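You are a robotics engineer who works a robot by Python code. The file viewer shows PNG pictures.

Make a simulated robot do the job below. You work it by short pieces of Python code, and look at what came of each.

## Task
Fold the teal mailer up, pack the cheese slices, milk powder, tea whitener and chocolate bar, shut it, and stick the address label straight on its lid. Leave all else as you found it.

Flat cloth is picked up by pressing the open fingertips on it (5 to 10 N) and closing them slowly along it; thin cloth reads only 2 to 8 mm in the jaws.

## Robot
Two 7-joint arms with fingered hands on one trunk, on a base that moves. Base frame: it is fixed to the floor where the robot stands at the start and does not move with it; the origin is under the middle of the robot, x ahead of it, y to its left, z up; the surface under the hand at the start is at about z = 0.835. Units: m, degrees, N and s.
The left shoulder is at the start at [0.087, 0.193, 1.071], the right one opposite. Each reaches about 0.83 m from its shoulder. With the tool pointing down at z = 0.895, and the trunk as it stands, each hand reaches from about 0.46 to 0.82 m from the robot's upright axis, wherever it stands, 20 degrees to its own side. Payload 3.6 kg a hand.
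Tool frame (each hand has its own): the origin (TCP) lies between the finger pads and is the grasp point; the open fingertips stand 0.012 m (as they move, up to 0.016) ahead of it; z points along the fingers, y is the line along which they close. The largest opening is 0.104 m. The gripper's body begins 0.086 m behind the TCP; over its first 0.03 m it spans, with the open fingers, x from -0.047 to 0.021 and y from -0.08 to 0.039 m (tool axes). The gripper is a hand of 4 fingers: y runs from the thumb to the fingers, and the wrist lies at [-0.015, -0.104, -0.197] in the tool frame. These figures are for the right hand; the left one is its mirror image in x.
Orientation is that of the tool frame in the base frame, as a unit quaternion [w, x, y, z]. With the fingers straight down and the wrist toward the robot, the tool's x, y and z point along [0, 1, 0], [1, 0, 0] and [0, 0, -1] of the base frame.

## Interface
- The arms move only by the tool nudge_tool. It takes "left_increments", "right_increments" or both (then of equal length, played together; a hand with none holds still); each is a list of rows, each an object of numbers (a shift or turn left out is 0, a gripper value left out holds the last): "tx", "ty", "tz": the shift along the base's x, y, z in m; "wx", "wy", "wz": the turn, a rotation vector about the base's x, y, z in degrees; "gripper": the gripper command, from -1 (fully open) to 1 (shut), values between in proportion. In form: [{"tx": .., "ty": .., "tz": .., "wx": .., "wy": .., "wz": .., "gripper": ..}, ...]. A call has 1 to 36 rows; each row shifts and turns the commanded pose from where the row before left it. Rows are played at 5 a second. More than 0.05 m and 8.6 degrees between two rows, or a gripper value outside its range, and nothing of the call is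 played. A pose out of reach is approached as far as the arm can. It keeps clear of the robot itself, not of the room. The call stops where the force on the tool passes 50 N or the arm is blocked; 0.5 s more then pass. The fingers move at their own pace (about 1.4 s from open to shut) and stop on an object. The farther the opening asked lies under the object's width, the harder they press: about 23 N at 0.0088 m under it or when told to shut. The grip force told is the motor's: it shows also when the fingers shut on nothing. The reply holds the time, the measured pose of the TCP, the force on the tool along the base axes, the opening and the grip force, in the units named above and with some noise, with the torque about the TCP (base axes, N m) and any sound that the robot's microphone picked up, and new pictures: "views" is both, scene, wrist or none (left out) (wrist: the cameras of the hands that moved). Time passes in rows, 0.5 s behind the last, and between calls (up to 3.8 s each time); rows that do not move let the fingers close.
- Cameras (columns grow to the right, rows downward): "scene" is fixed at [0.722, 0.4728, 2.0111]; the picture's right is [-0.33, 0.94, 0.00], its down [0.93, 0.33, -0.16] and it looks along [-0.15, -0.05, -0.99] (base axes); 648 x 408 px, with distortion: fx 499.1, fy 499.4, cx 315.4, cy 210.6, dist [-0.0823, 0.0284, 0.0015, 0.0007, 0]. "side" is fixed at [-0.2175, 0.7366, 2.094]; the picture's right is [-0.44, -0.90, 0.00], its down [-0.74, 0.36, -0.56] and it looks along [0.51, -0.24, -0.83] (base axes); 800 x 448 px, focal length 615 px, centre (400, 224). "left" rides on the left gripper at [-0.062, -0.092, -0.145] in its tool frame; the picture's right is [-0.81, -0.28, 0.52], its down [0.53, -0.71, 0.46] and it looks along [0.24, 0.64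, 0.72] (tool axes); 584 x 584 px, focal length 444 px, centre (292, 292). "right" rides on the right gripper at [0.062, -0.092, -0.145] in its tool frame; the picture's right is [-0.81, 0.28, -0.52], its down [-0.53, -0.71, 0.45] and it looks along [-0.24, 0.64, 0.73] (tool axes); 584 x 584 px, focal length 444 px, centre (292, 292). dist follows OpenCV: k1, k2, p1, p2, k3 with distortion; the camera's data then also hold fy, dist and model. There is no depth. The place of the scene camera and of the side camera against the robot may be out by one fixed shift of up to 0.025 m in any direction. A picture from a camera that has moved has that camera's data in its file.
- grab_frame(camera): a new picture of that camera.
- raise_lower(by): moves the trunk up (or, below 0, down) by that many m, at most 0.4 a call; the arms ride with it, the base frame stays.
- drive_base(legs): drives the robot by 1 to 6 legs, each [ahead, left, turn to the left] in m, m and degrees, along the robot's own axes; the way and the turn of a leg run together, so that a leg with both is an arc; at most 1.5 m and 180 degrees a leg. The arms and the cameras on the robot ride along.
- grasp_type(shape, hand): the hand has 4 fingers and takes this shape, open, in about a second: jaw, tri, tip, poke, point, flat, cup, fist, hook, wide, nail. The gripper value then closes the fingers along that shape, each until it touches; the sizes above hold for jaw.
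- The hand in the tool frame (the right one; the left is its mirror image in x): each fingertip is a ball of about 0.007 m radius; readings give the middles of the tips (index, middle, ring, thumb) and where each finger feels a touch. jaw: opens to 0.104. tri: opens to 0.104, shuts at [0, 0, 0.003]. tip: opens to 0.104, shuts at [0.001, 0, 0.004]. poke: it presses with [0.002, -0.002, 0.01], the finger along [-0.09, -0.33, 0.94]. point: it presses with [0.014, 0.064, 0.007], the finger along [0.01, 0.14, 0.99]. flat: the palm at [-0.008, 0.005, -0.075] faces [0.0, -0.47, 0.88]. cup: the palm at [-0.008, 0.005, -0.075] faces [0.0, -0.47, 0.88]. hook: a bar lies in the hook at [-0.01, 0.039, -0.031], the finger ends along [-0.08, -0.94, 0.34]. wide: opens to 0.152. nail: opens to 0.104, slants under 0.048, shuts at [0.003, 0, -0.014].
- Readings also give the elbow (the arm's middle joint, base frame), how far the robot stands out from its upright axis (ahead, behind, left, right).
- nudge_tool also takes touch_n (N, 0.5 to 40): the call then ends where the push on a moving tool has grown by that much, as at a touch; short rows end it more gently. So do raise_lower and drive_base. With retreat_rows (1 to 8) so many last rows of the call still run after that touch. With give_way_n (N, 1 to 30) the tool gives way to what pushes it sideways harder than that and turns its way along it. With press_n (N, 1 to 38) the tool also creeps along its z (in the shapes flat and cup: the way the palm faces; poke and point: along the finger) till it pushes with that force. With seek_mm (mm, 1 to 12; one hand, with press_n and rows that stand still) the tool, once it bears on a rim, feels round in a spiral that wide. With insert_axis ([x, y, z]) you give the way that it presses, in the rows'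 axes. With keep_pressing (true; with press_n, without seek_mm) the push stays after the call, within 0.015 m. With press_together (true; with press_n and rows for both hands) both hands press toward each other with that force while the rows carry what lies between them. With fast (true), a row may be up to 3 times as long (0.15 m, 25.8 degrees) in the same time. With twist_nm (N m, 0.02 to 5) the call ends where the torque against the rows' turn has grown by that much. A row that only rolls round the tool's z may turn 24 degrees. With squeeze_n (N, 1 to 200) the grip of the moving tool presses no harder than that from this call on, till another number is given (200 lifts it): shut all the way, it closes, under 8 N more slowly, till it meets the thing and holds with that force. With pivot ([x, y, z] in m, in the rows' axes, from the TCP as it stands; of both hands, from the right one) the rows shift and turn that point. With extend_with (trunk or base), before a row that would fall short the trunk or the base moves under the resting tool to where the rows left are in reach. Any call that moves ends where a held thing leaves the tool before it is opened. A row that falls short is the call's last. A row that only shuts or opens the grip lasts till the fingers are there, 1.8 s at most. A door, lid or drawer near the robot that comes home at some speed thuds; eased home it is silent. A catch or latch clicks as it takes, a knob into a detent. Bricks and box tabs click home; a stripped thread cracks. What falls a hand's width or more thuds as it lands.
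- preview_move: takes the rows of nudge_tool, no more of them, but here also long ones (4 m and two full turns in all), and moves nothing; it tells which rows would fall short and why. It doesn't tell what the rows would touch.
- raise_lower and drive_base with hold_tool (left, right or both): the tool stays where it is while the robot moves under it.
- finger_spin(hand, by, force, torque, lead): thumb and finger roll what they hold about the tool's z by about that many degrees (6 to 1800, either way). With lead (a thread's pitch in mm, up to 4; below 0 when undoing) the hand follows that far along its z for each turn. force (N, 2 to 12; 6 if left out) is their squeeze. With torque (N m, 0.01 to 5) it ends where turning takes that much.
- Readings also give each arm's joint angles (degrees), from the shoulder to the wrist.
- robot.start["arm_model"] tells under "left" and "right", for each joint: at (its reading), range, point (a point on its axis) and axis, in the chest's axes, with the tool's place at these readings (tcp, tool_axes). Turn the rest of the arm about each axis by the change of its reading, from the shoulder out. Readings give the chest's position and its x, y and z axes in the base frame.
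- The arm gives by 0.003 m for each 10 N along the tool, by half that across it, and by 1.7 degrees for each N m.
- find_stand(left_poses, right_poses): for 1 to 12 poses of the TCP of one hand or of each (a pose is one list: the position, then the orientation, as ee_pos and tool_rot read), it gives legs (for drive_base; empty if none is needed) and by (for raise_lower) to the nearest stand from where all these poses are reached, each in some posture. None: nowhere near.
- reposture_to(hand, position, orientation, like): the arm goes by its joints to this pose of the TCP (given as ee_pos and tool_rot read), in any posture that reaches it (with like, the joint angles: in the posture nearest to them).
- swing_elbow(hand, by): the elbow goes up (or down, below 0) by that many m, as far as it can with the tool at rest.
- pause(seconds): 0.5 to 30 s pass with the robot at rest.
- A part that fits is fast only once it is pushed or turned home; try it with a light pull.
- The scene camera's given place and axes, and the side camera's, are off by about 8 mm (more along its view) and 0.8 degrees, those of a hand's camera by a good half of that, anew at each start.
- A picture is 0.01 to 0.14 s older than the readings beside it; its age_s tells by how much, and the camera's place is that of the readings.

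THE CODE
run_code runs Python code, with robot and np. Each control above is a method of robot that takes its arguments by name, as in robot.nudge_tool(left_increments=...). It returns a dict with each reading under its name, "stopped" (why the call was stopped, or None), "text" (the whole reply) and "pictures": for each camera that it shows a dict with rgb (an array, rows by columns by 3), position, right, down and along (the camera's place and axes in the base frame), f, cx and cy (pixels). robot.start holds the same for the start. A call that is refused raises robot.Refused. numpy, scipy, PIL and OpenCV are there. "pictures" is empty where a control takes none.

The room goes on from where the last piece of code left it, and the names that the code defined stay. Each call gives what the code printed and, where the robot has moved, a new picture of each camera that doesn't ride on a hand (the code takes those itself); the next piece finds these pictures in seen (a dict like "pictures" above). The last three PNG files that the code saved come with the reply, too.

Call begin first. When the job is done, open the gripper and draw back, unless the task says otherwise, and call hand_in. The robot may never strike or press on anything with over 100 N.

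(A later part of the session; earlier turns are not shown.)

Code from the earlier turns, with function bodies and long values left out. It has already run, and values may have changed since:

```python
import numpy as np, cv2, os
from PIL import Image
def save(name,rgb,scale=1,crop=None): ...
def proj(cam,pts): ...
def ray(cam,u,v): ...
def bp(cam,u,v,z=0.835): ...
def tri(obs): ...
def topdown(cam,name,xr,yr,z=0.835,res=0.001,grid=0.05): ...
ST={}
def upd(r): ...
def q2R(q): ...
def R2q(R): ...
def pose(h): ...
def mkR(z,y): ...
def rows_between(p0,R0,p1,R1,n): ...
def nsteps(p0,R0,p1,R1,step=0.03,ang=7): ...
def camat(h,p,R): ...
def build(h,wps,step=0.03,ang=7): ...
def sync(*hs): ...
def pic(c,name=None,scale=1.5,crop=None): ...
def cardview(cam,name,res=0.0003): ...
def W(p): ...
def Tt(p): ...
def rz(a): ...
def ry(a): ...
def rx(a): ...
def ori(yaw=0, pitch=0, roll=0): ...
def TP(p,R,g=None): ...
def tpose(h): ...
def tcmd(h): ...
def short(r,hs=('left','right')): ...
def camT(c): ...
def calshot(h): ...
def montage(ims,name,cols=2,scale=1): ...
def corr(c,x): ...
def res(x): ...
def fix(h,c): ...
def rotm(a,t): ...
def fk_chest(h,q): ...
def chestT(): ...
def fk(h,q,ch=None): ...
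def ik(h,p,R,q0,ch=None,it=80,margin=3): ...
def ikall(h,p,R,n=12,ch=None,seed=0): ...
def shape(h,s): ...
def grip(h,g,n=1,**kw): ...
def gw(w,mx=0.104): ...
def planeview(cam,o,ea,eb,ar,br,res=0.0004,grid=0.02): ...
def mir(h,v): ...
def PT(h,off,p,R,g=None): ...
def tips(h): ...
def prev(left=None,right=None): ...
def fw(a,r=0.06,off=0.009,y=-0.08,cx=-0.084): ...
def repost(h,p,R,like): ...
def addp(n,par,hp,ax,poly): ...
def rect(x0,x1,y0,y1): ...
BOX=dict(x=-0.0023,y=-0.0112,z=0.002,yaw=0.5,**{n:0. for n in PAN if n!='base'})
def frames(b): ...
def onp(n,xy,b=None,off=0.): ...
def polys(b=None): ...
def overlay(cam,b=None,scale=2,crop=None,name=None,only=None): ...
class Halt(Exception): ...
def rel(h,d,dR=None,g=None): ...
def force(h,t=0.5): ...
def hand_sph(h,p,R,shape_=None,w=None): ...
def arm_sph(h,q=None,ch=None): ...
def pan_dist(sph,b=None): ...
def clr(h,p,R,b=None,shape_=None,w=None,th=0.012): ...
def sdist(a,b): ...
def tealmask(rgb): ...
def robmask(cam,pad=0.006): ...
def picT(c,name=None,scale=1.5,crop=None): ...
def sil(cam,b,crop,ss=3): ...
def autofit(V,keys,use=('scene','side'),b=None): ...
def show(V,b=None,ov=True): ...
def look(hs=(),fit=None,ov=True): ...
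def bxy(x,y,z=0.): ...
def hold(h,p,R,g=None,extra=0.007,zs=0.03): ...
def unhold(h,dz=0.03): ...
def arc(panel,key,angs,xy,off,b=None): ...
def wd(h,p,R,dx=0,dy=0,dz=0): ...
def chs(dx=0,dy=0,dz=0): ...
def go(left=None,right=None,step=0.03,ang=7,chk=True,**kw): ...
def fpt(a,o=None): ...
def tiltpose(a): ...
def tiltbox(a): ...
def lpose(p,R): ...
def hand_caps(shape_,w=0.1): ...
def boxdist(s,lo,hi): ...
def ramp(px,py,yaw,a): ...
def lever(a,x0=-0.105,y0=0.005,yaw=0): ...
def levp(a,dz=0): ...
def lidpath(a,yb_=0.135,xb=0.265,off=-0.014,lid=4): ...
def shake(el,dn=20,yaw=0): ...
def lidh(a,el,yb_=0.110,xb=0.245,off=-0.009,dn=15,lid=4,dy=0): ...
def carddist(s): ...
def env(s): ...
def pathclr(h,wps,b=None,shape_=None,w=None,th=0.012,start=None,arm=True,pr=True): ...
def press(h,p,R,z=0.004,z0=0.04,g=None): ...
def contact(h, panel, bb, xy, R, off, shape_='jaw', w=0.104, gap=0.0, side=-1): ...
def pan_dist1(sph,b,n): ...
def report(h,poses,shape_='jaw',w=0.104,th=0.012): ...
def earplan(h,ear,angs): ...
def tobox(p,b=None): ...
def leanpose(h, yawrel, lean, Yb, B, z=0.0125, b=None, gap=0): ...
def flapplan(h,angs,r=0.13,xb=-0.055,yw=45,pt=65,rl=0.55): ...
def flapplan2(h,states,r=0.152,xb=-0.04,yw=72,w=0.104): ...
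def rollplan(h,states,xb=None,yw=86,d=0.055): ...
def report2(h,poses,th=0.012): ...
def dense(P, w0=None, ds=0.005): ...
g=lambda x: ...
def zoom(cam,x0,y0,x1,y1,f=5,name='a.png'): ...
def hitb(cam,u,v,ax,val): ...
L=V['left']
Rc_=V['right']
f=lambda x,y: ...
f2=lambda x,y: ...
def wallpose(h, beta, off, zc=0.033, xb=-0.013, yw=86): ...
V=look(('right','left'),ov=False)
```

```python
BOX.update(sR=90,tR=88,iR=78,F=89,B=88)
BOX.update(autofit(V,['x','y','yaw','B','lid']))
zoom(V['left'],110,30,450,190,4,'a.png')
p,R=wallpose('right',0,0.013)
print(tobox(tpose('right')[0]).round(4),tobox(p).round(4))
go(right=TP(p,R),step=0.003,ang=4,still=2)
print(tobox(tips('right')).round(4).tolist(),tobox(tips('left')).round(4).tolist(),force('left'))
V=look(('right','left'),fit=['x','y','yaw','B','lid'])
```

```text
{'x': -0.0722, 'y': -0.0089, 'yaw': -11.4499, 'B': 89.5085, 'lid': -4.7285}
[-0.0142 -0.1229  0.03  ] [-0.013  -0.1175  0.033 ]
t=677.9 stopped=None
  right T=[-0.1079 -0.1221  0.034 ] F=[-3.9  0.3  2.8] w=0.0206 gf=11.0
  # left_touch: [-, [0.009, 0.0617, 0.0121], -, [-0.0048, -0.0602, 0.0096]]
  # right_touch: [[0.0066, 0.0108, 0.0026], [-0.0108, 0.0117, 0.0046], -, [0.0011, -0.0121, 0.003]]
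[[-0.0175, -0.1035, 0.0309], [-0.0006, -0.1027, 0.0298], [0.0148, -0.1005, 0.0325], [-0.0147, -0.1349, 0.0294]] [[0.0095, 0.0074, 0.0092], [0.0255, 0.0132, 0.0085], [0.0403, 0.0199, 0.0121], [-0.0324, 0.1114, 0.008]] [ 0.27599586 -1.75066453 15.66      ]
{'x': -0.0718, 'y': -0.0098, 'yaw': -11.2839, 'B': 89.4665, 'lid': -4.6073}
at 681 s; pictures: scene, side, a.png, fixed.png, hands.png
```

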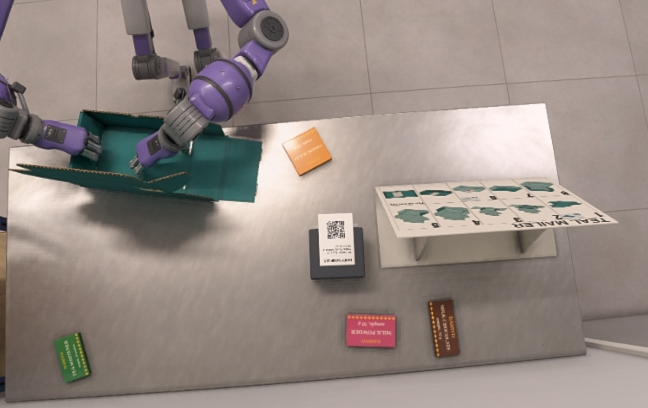

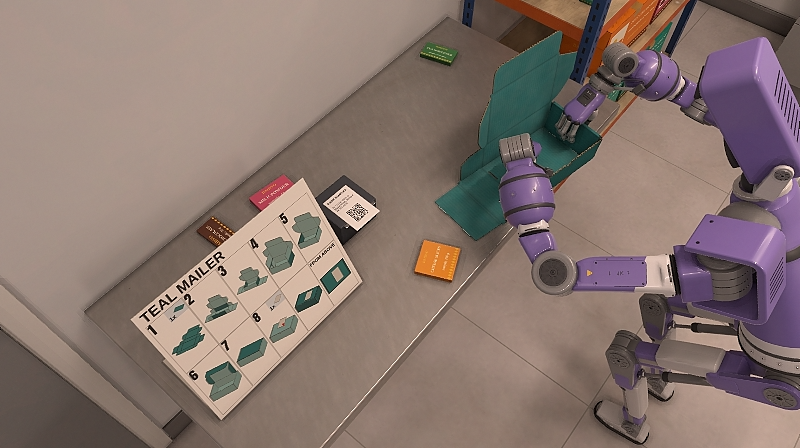

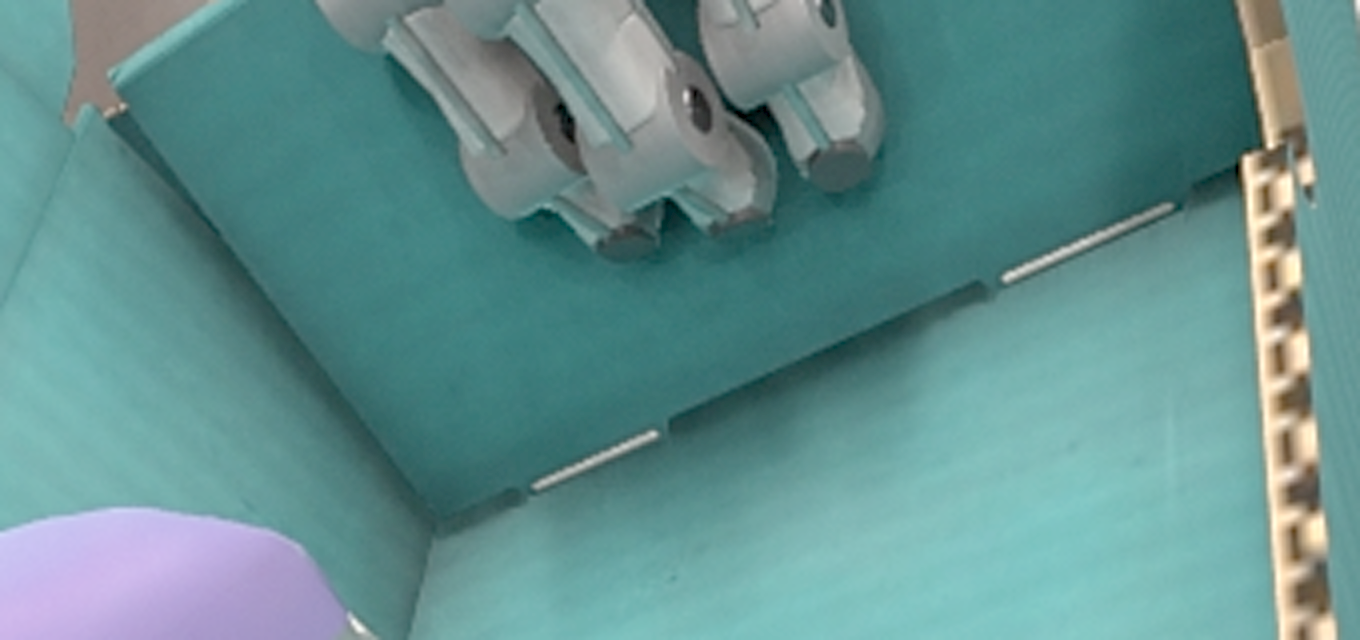

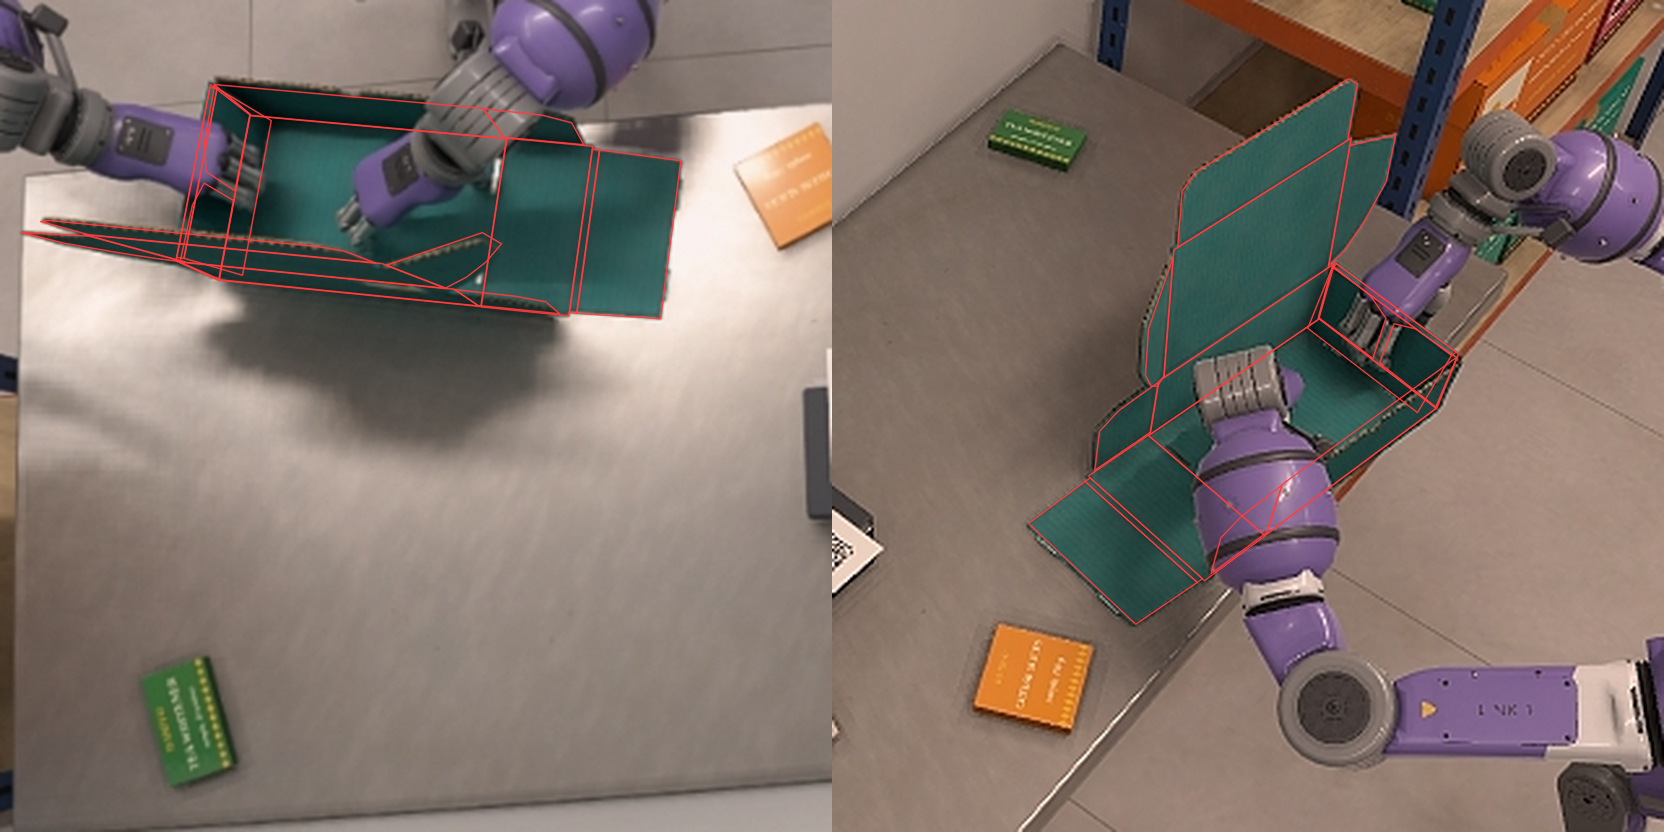

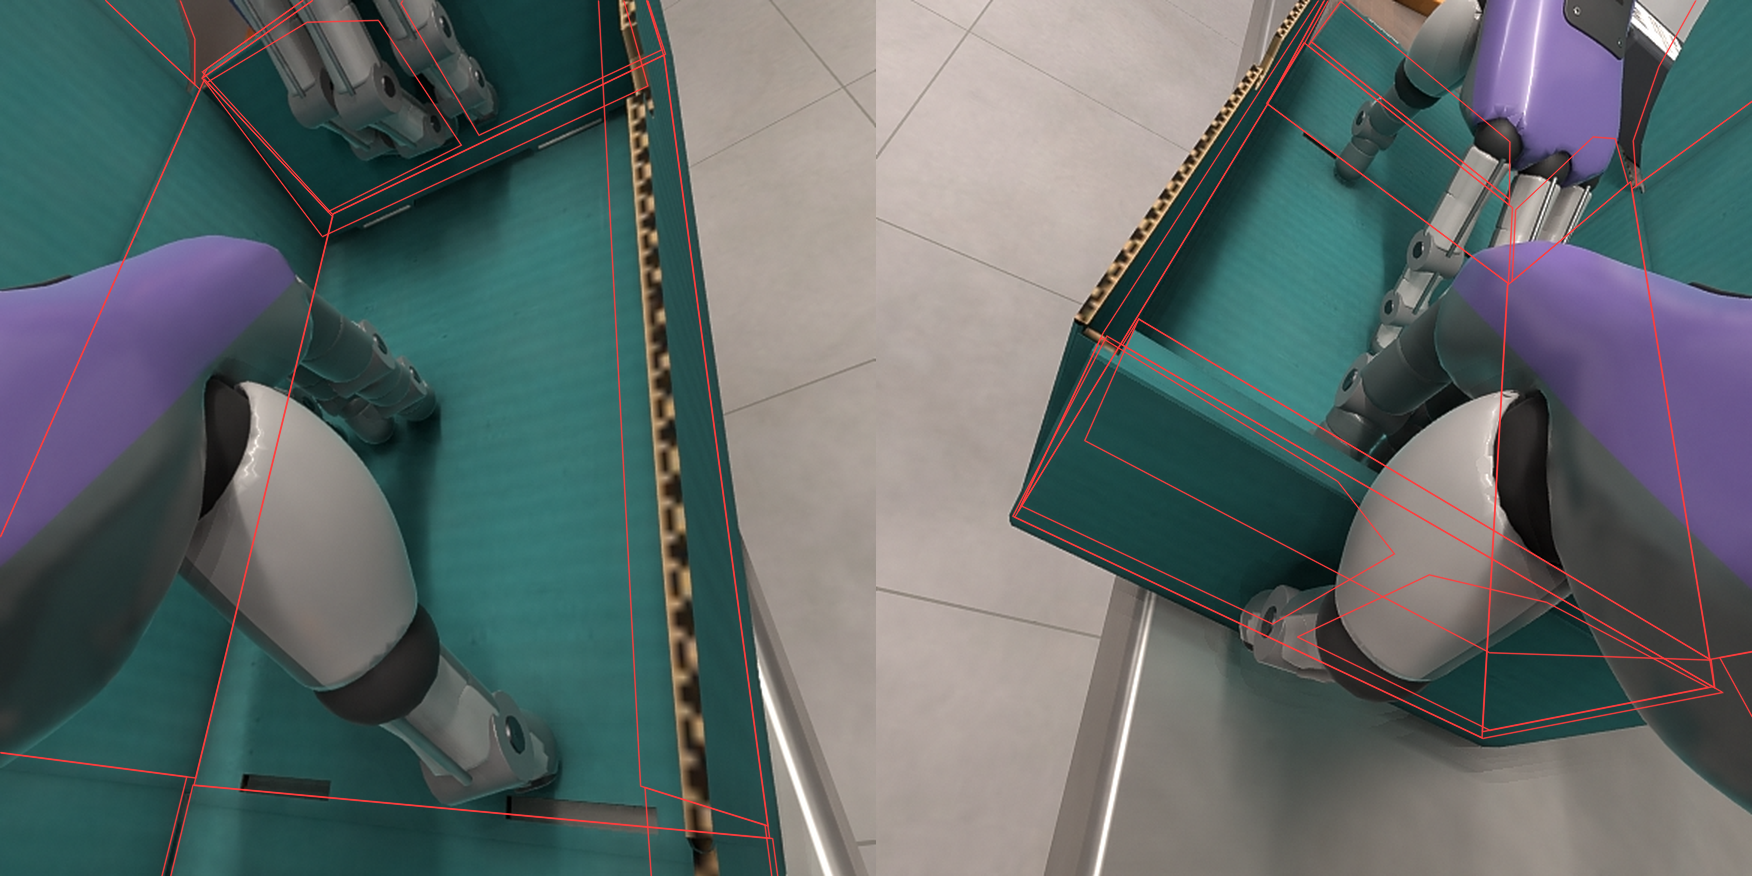

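```python
go(right=rel('right',[0,0,0],g=gw(0.034)),still=3,squeeze_n=200)
p,R=wallpose('right',0,0.015,zc=0.0175,yw=90)
go(right=TP(p,R),step=0.005,still=1)
r=go(right=rel('right',[0,0,0],g=1),still=4)
print(tobox(tips('right')).round(4).tolist())
V=look(('right','left'))
zoom(V['left'],110,30,450,190,4,'a.png')
```

```text
t=686.6 stopped=None
  right T=[-0.108  -0.1196  0.035 ] F=[-0.2  0.6  0.6] w=0.0340 gf=0.0
  # left_touch: [-, [0.0093, 0.0618, 0.011], -, [-0.0042, -0.0598, 0.0089]]
  # right_touch: [-, [-0.0109, 0.0194, 0.0061], -, -]
t=688.8 stopped=None
  right T=[-0.1071 -0.1199  0.0181] F=[ 0.2  1.3 -0.5] w=0.0332 gf=0.1
  # left_touch: [-, [0.0097, 0.0623, 0.0114], -, [-0.0046, -0.0592, 0.0085]]
  !! right off by [-0.0004 -0.0025 -0.0025], 0.1 deg
t=691.2 stopped=None
  right T=[-0.1076 -0.1231  0.017 ] F=[-0.6 -1.8  0. ] w=0.0181 gf=22.9
  # left_touch: [-, [0.0088, 0.061, 0.0117], -, [-0.0041, -0.0604, 0.0084]]
  # right_touch: [[0.0056, 0.0077, 0.0028], [-0.0107, 0.0081, 0.002], [-0.0267, 0.0076, -0.0004], [-0.0002, -0.0075, 0.0012]]
[[-0.0188, -0.1048, 0.0114], [-0.0031, -0.1038, 0.0139], [0.0139, -0.1054, 0.016], [-0.0132, -0.1316, 0.0139]]
at 694 s; pictures: scene, side, fixed.png, hands.png, a.png
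```

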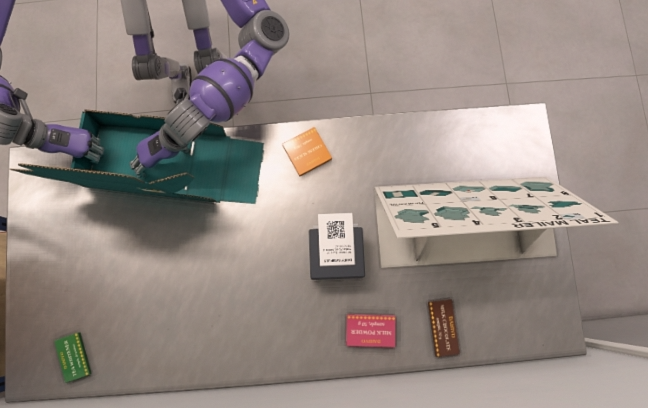

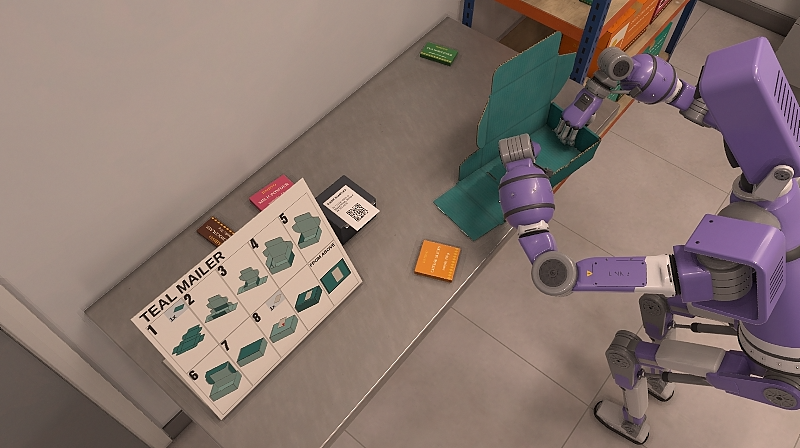

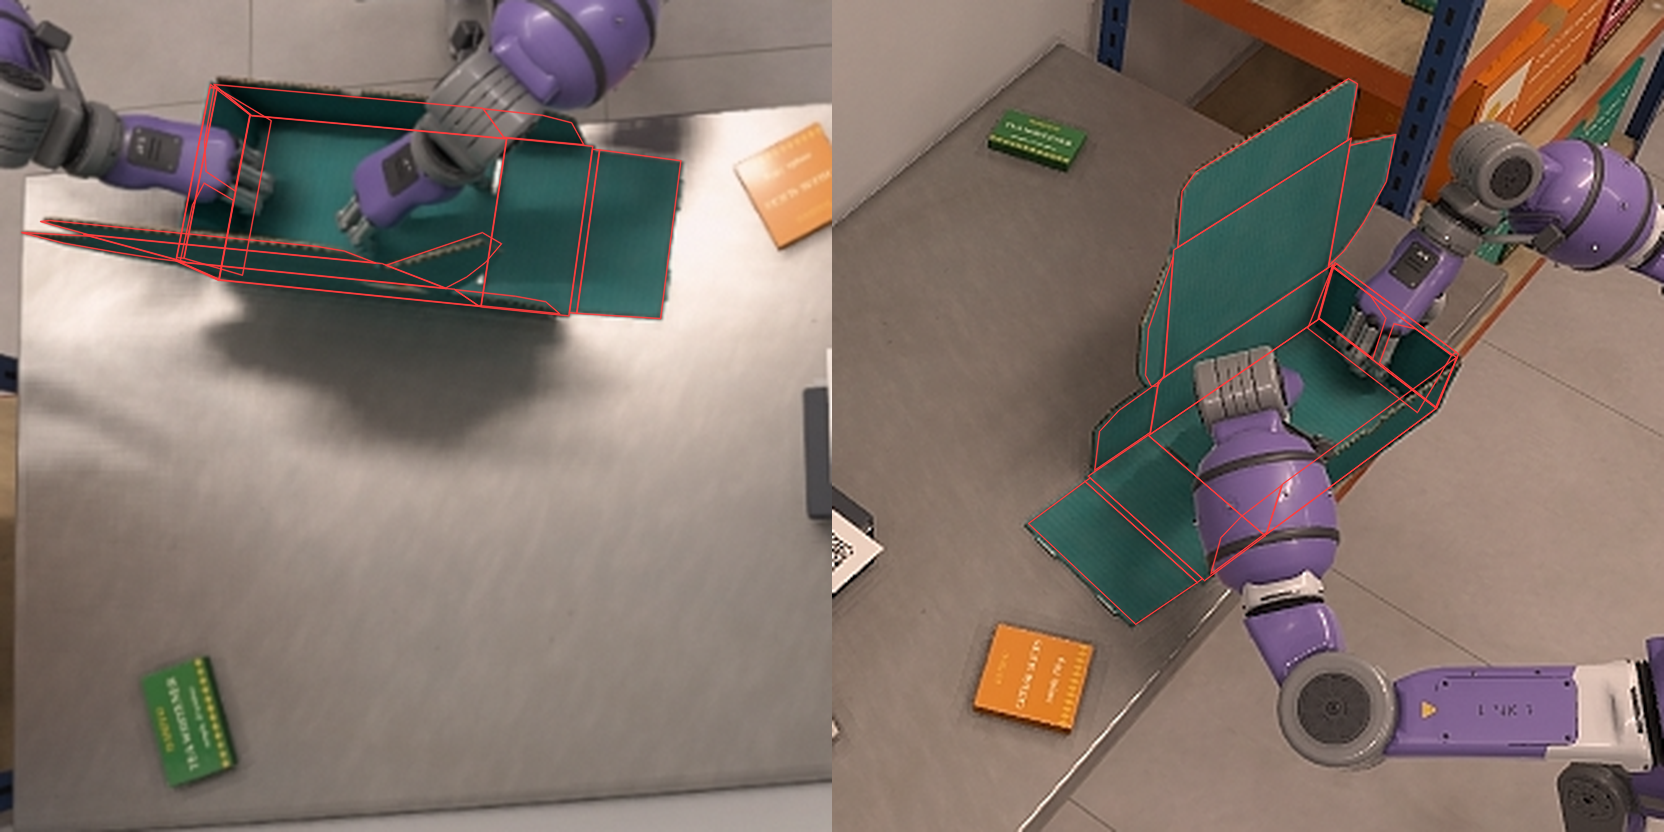

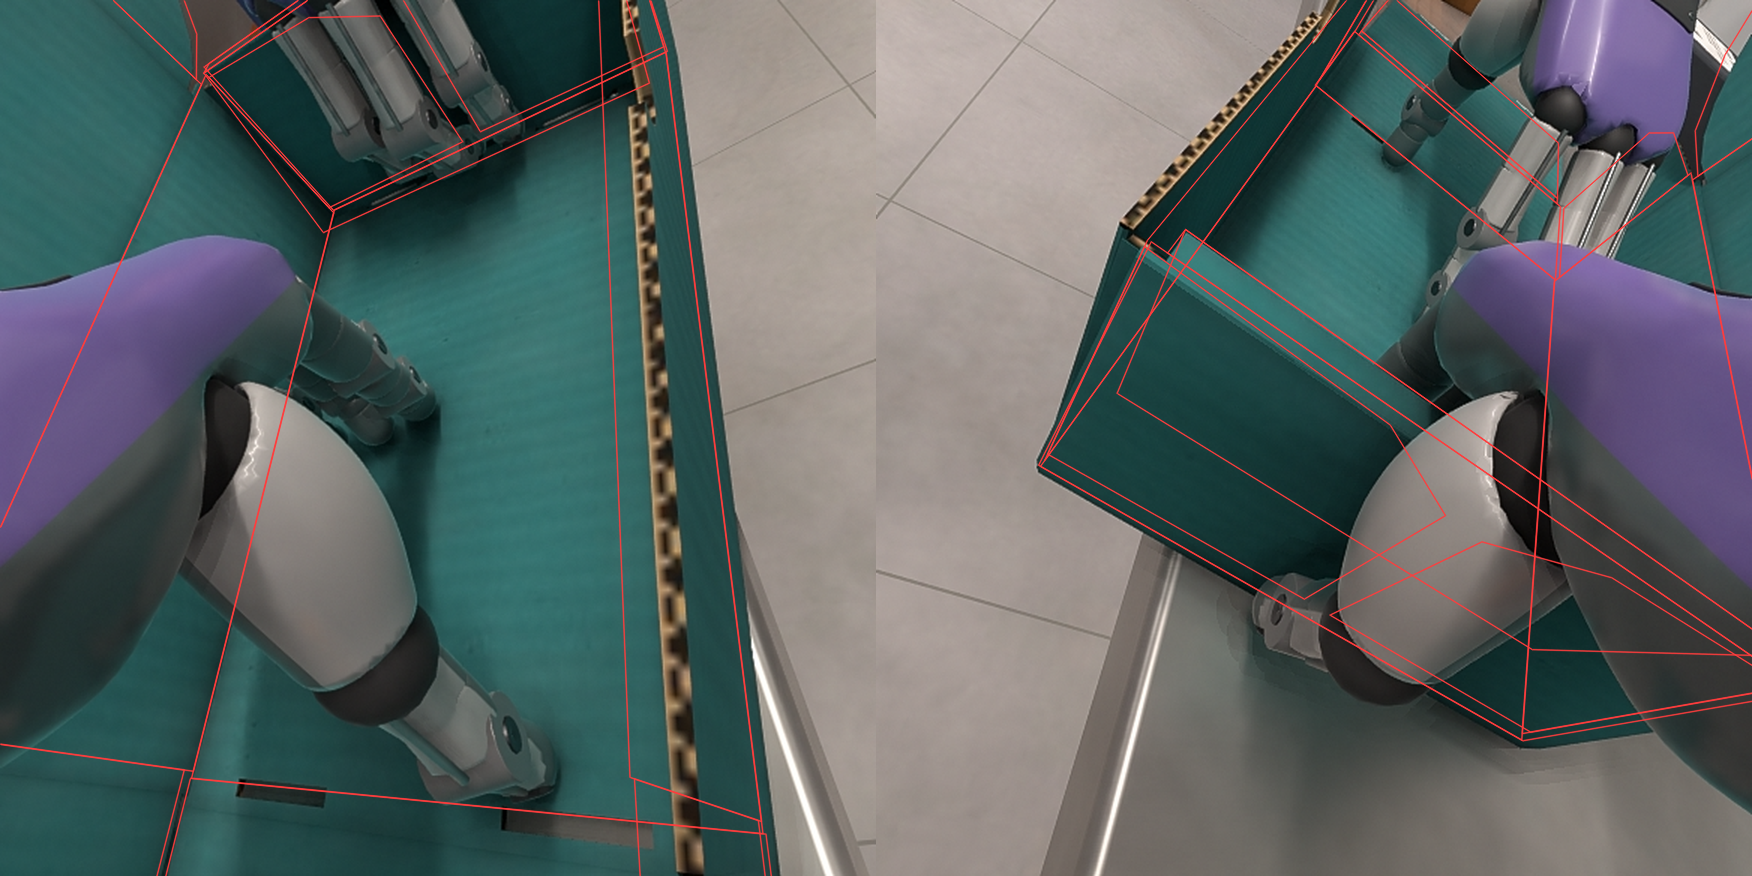

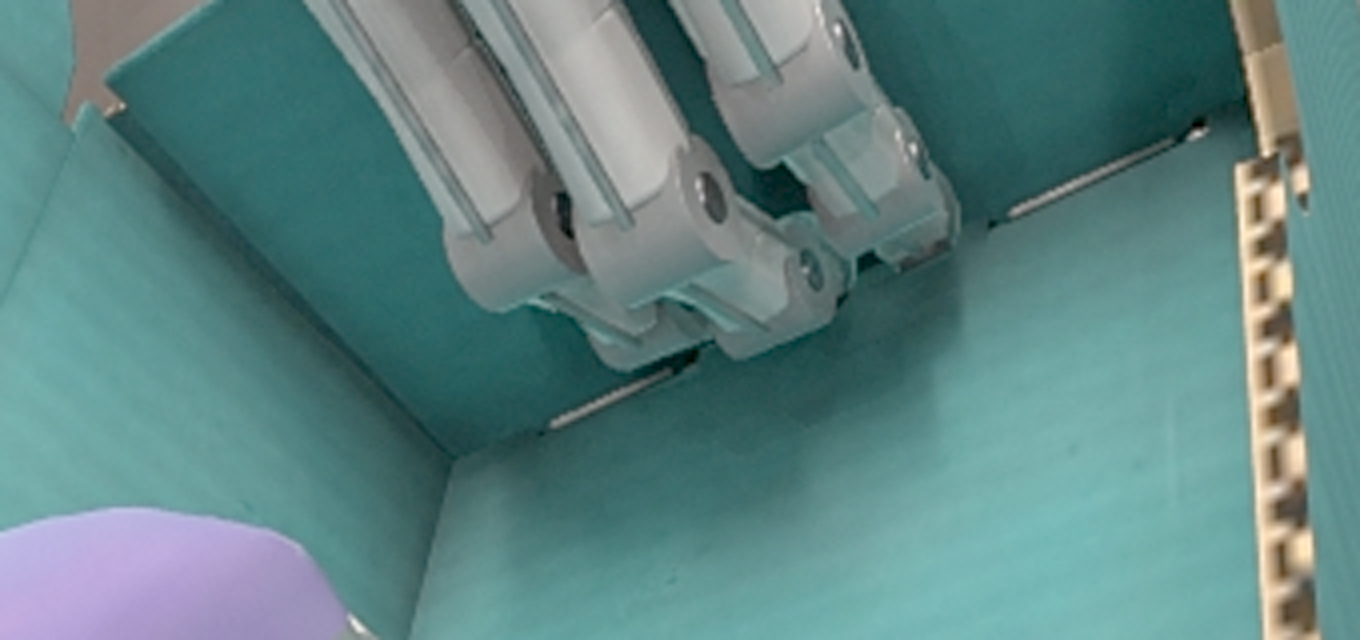

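```python
print([l for l in r['text'].split('\n') if not l.startswith(('left_','right_'))])
r=upd(robot.pause(seconds=0.5));short(r,['right'])
go(right=rel('right',[0,0,0],g=gw(0.036)),still=4)
V=look(('left',),ov=False)
zoom(V['left'],110,30,450,190,4,'a.png')
```

```text
['time: 691.2', "right joints allow a turn about the tool's z of: [190.0, -140.0]", 'trunk travel left (down, up): [-0.296, 0.24]', 'robot x, y, heading: [0.0551, -0.3026, 24.5]', 'stands out: [0.628, 0.286, 0.414, 0.443]', 'chest position: [0.1187, -0.2713, 1.0782]', 'chest axes: [[0.7495, 0.3455, -0.5646], [-0.4183, 0.9083, 0.0006], [0.5131, 0.2357, 0.8254]]']
t=696.1 stopped=None
  right T=[-0.1078 -0.1232  0.0167] F=[-2.9 -6.2  0.1] w=0.0106 gf=23.1
  # left_touch: [-, [0.0083, 0.0616, 0.0129], -, [-0.0049, -0.0623, 0.0083]]
  # right_touch: [[0.0048, 0.0036, 0.0031], [-0.012, 0.0046, 0.0019], [-0.027, 0.004, -0.0009], [-0.0005, -0.0049, 0.0012]]
t=699.3 stopped=None
  right T=[-0.1064 -0.1195  0.0187] F=[-0.4 -1.2 -0.2] w=0.0364 gf=0.1
  # left_touch: [-, [0.0094, 0.062, 0.012], -, [-0.0051, -0.062, 0.0081]]
  # heard: click, click
at 701 s; pictures: scene, side, fixed.png, hands.png, a.png
```

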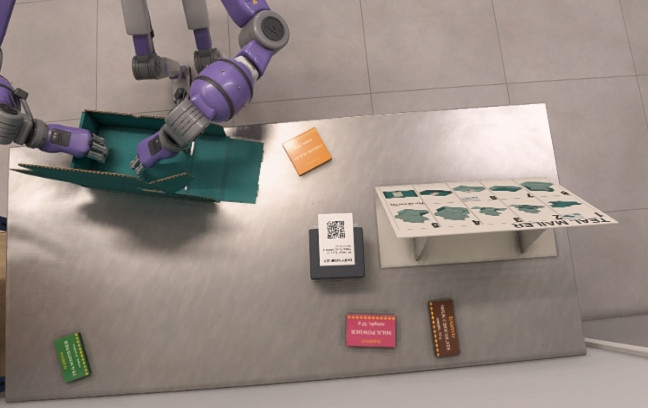

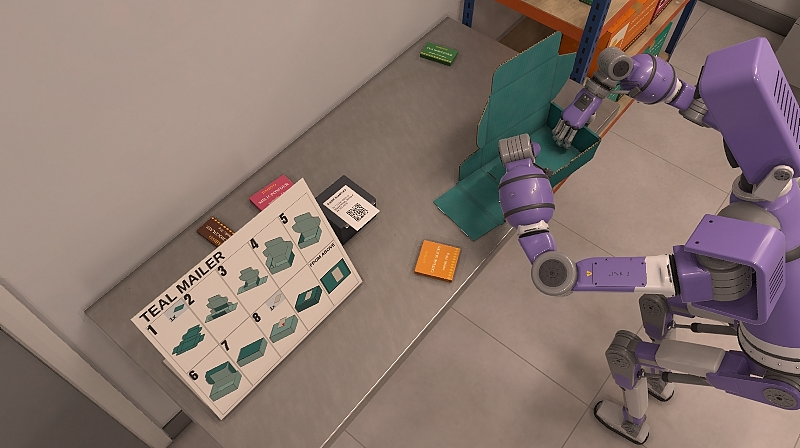

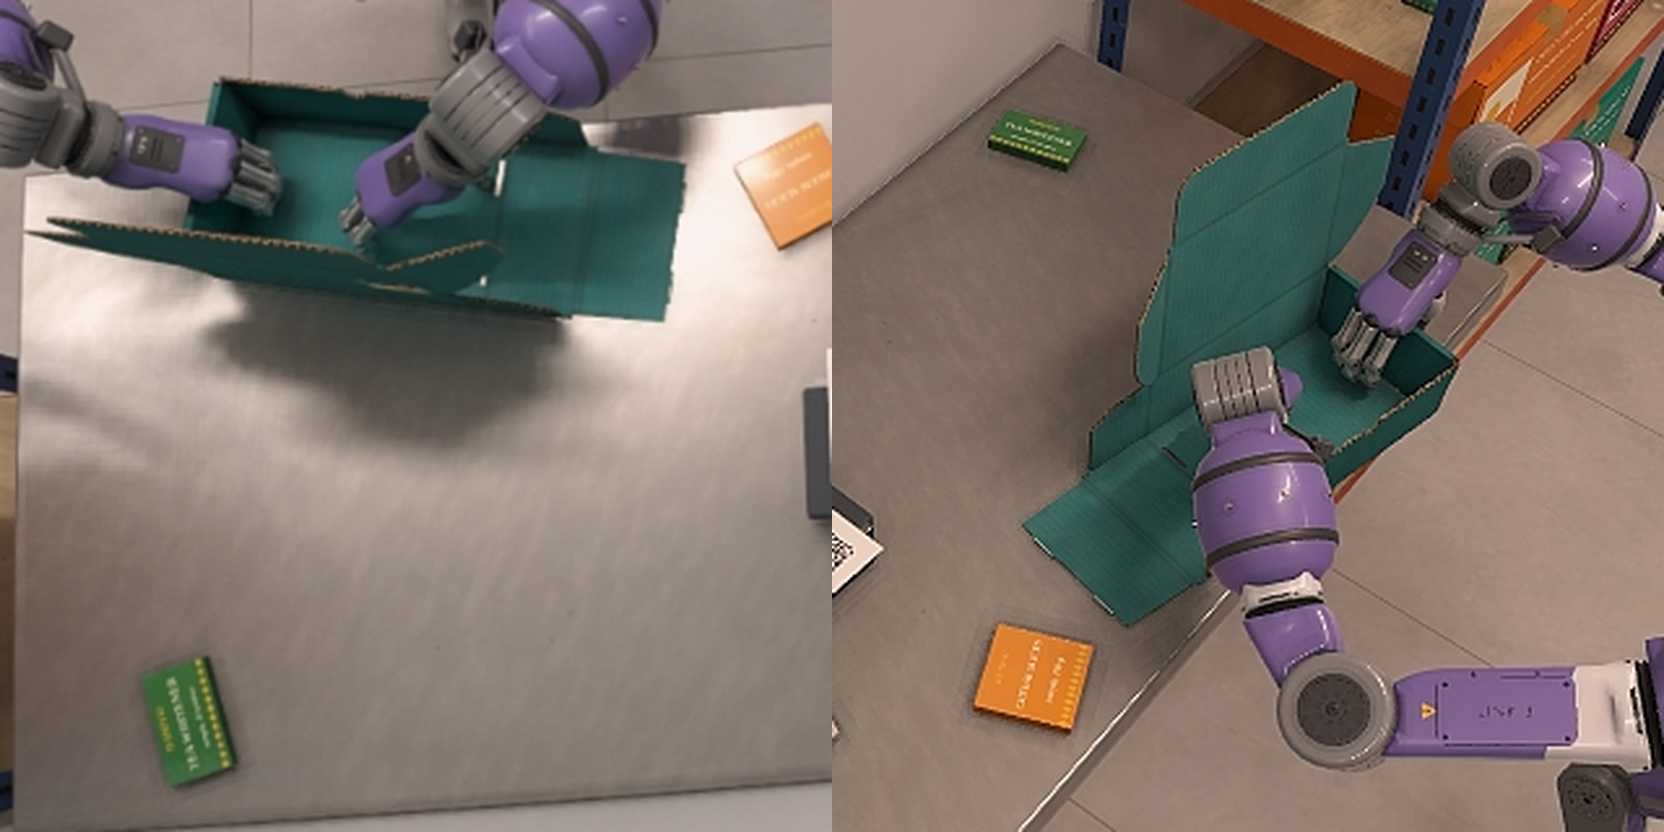

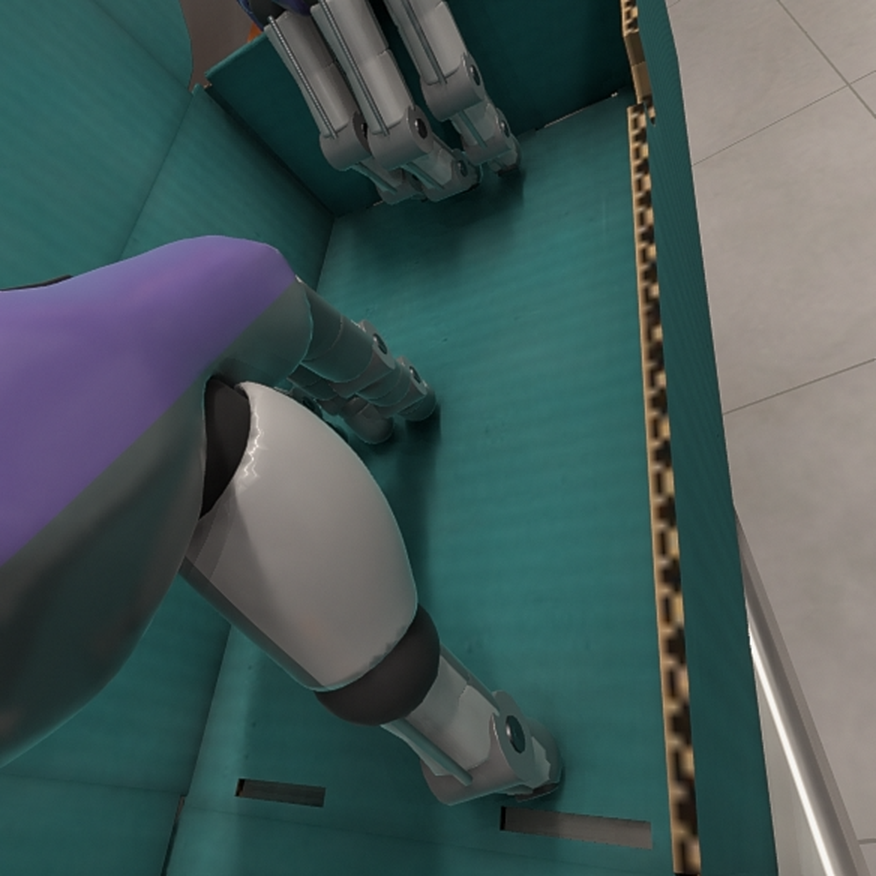

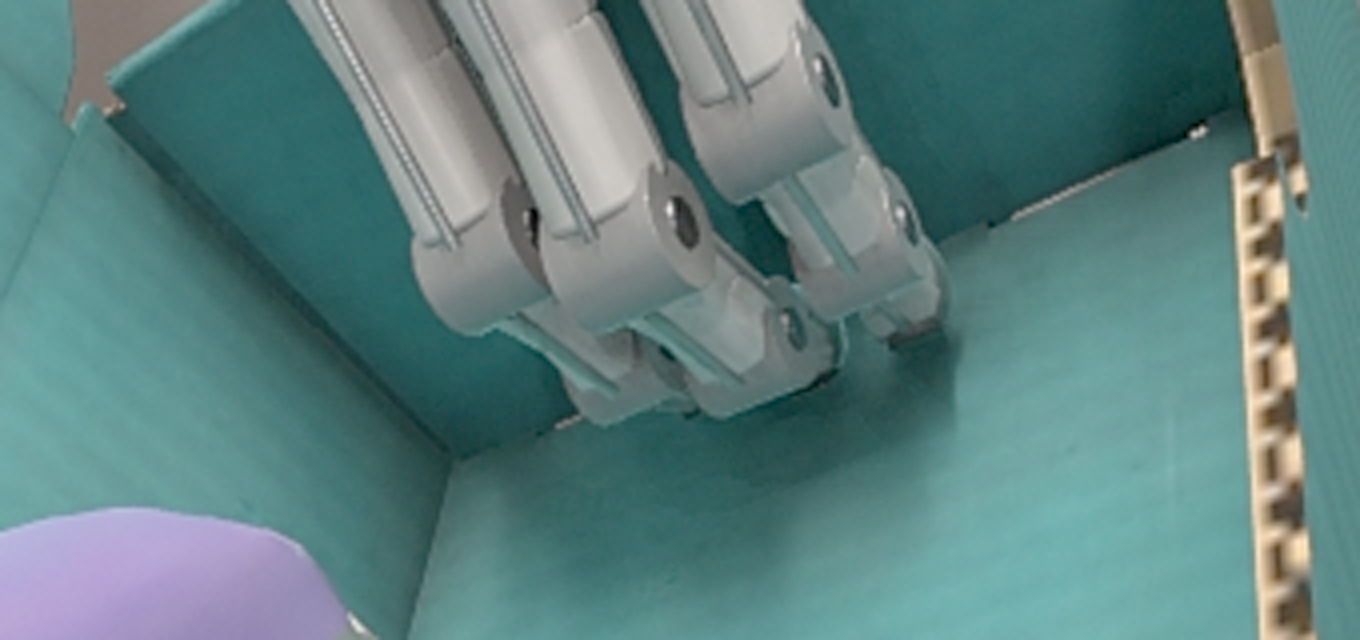

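```python
BOX.update(sR=90,tR=90,iR=90,F=87,B=89.5)
unhold('left',0.03)
pl,Rl=tcmd('left')
go(left=[TP(pl+[0,0,0.08],Rl),TP([-0.20,0.22,0.16],ori(-50,10))],step=0.03,quiet=True)
V=look(('right','left'),fit=['x','y','yaw','B','lid','wL'])
p,R=wallpose('right',0,0.005,zc=0.05,yw=90,xb=-0.005)
tgt=dict(BOX,x=-0.088,y=-0.03,yaw=8)
def carry(p,R,b0,b1):
    d=rz(b1['yaw']-b0['yaw']);o0=np.array([b0['x'],b0['y'],0]);o1=np.array([b1['x'],b1['y'],0])
    return o1+d.apply(p-o0),d*R
p2,R2=carry(p,R,BOX,tgt);print(p,p2,ST['right_joint angles'])
prev(right=[TP(p,R),TP(p2,R2)])
print(ik('right',p2,R2,ST['right_joint angles']))
```

```text
{'x': -0.0693, 'y': -0.0055, 'yaw': -11.4328, 'B': 90.6097, 'lid': -5.7896, 'wL': 26.9952}
[-0.0991209 -0.1275214  0.052    ] [-0.07548512 -0.15497451  0.052     ] [88.4, 36.3, -38.9, 95.5, 83.8, -87.2, -34.9]
every row is in reach
(array([115.77653123,  40.18455736, -71.92703216,  74.0371836 ,
       113.71220632, -84.35213169, -64.99982011]), np.float64(8.45309203234928e-05))
at 707 s; pictures: scene, side, fixed.png, hands.png
```

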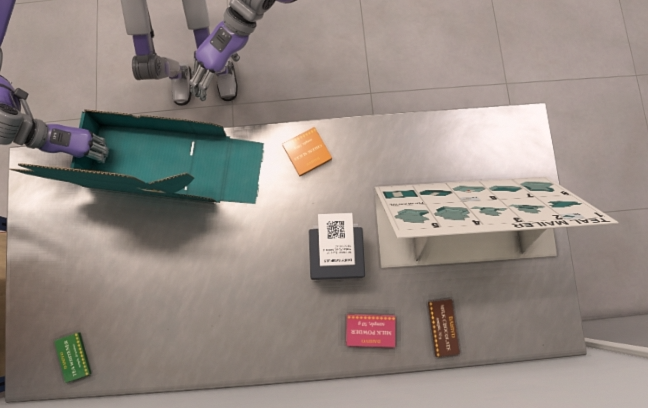

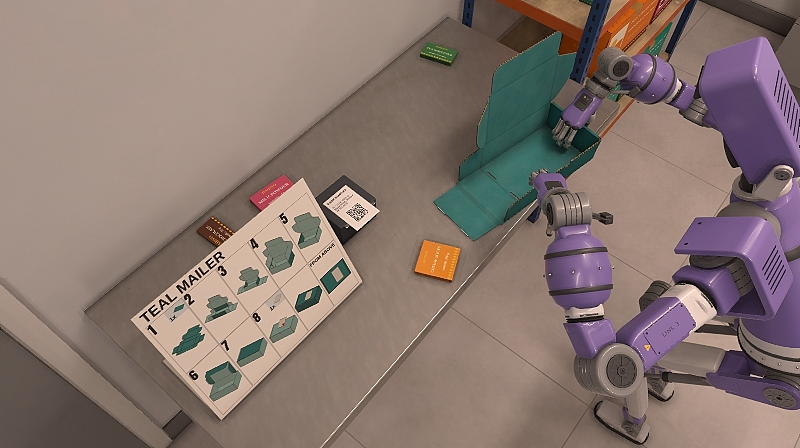

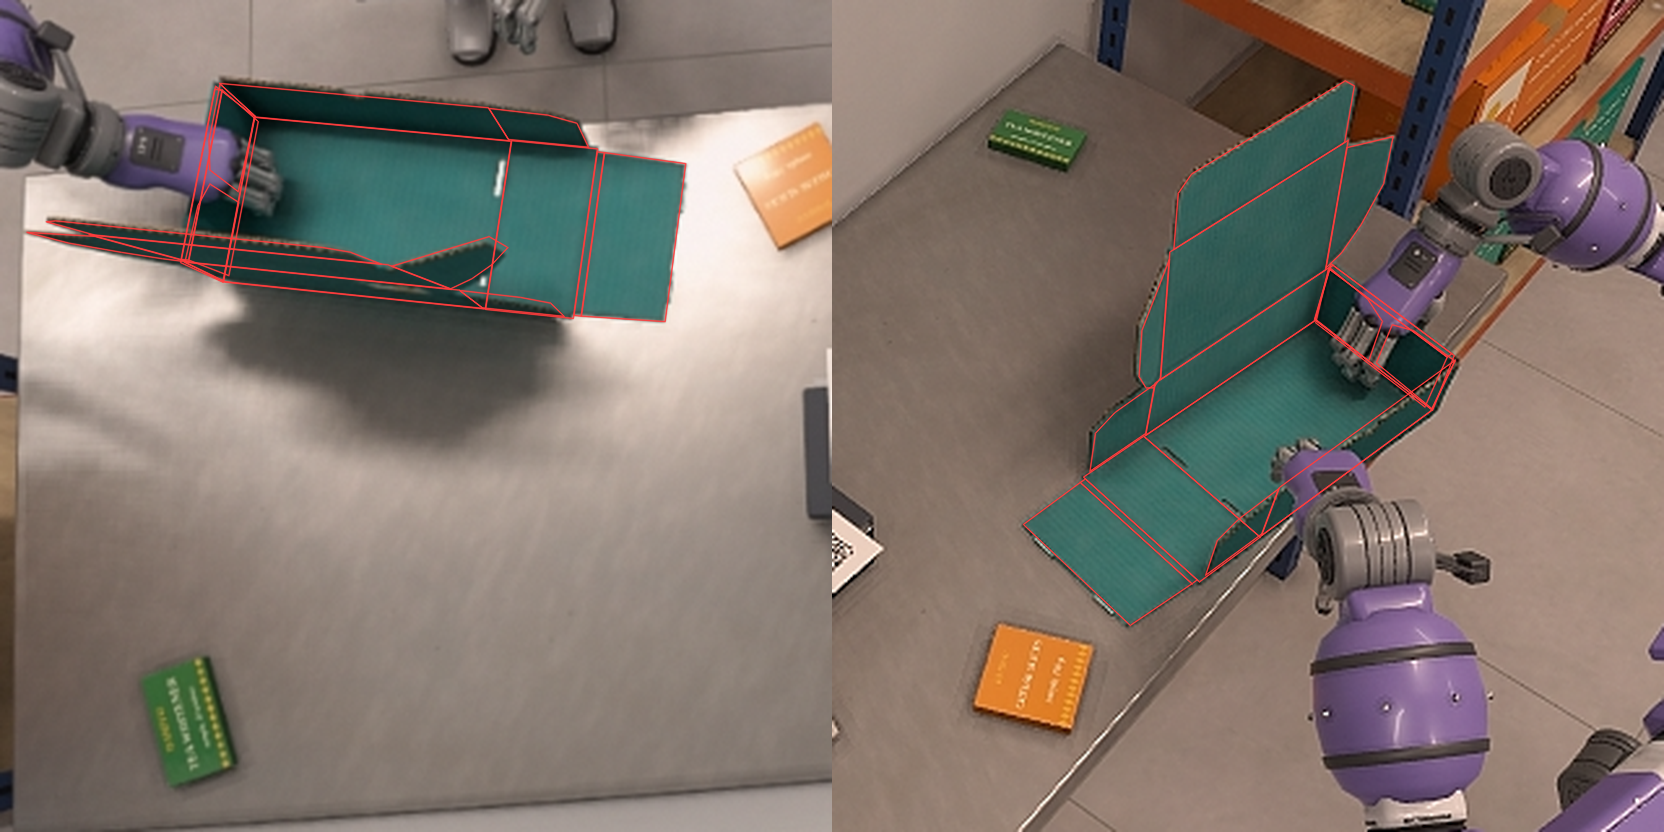

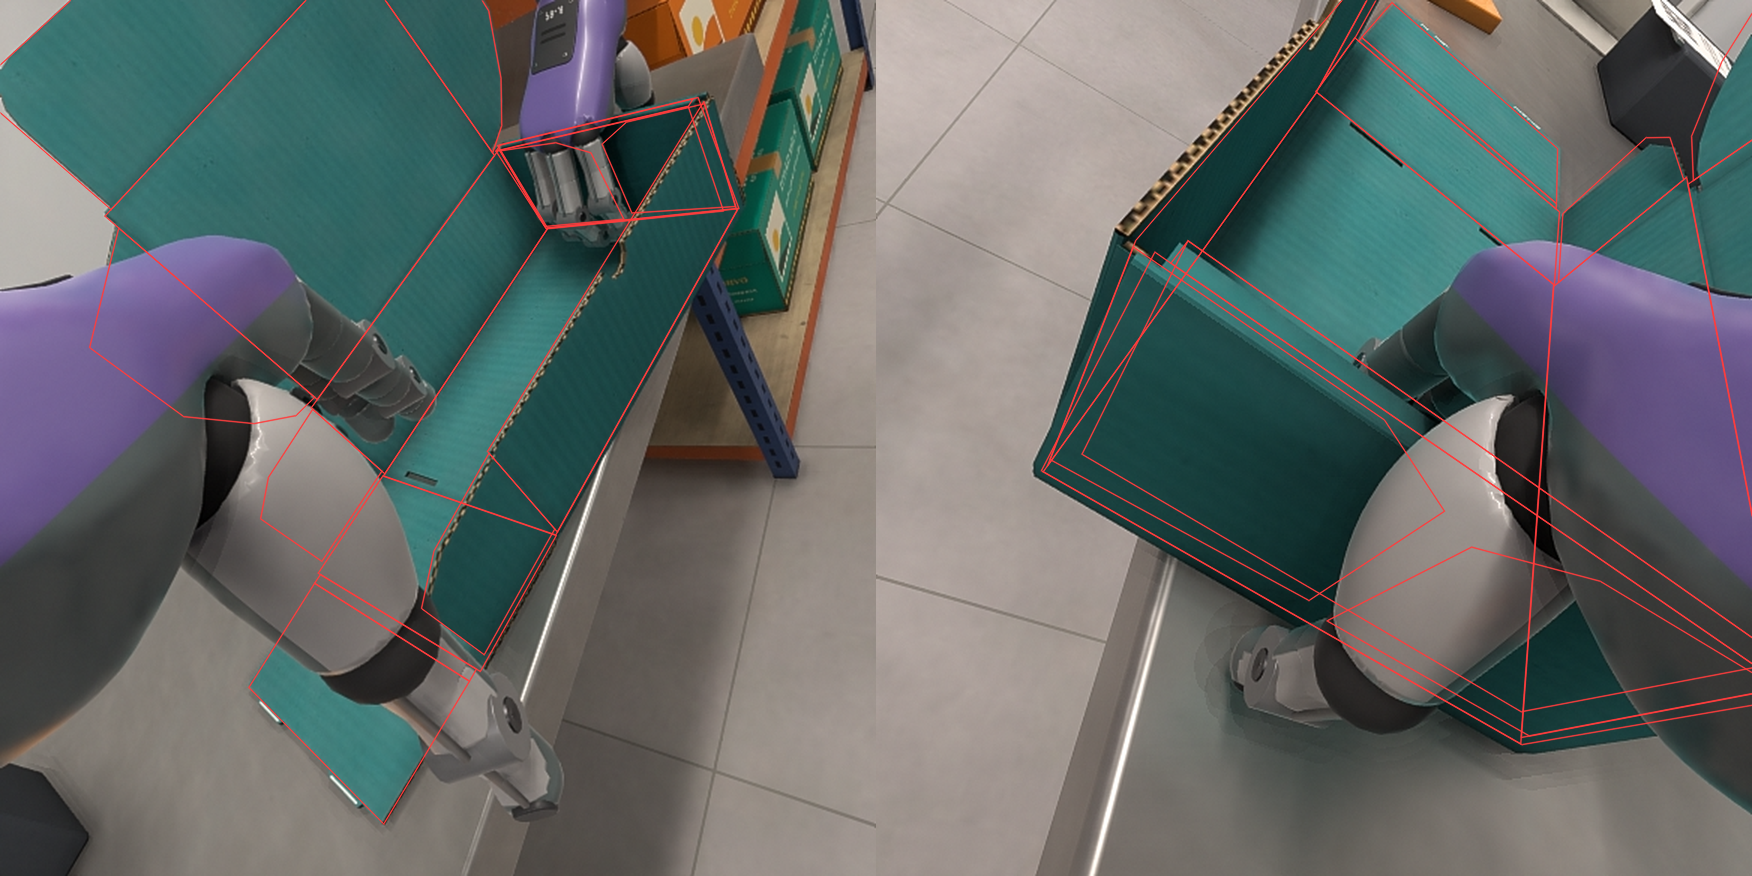

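```python
go(right=TP(p,R),step=0.012,quiet=True)
go(right=rel('right',[0,0,0],g=1),still=4,squeeze_n=16)
b0=dict(BOX);wps=[]
for f in np.linspace(0,1,7)[1:]:
    b1={k:(b0[k]+(tgt[k]-b0[k])*f if k in('x','y','yaw') else b0[k]) for k in b0}
    wps.append(TP(*carry(p,R,b0,b1)))
go(right=wps,step=0.006,ang=2,still=2)
go(right=rel('right',[0,0,0],g=gw(0.045)),still=3)
BOX.update(x=tgt['x'],y=tgt['y'],yaw=tgt['yaw']-3)
V=look(('right','left'),fit=['x','y','yaw','B','lid'])
print(ST['right_joint angles'])
```

```text
t=711.7 stopped=None
  right T=[-0.0974 -0.1267  0.0506] F=[0.1 0.2 0.1] w=0.0056 gf=15.5
  # right_touch: [[0.0072, 0.0025, 0.0048], [-0.0112, 0.0029, 0.0034], [-0.0273, 0.0028, 0.0005], [-0.0001, -0.0072, 0.0018]]
t=714.6 stopped=None
  right T=[-0.0759 -0.154   0.0516] F=[-0.4 -0.3  0. ] w=0.0038 gf=16.1
  # right_touch: [[0.0059, 0.004, 0.0043], [-0.0097, 0.0009, 0.0026], [-0.0261, -0.0018, 0.0001], [0.0007, -0.0071, 0.0017]]
t=716.8 stopped=None
  right T=[-0.0761 -0.1537  0.0514] F=[ 0.  -0.   0.1] w=0.0449 gf=0.0
{'x': -0.08, 'y': -0.0334, 'yaw': 4.5833, 'B': 90.7652, 'lid': -4.782}
[99.6, 30.9, -39.5, 73.7, 92.0, -101.4, -61.2]
at 717 s; pictures: scene, side, fixed.png, hands.png
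```

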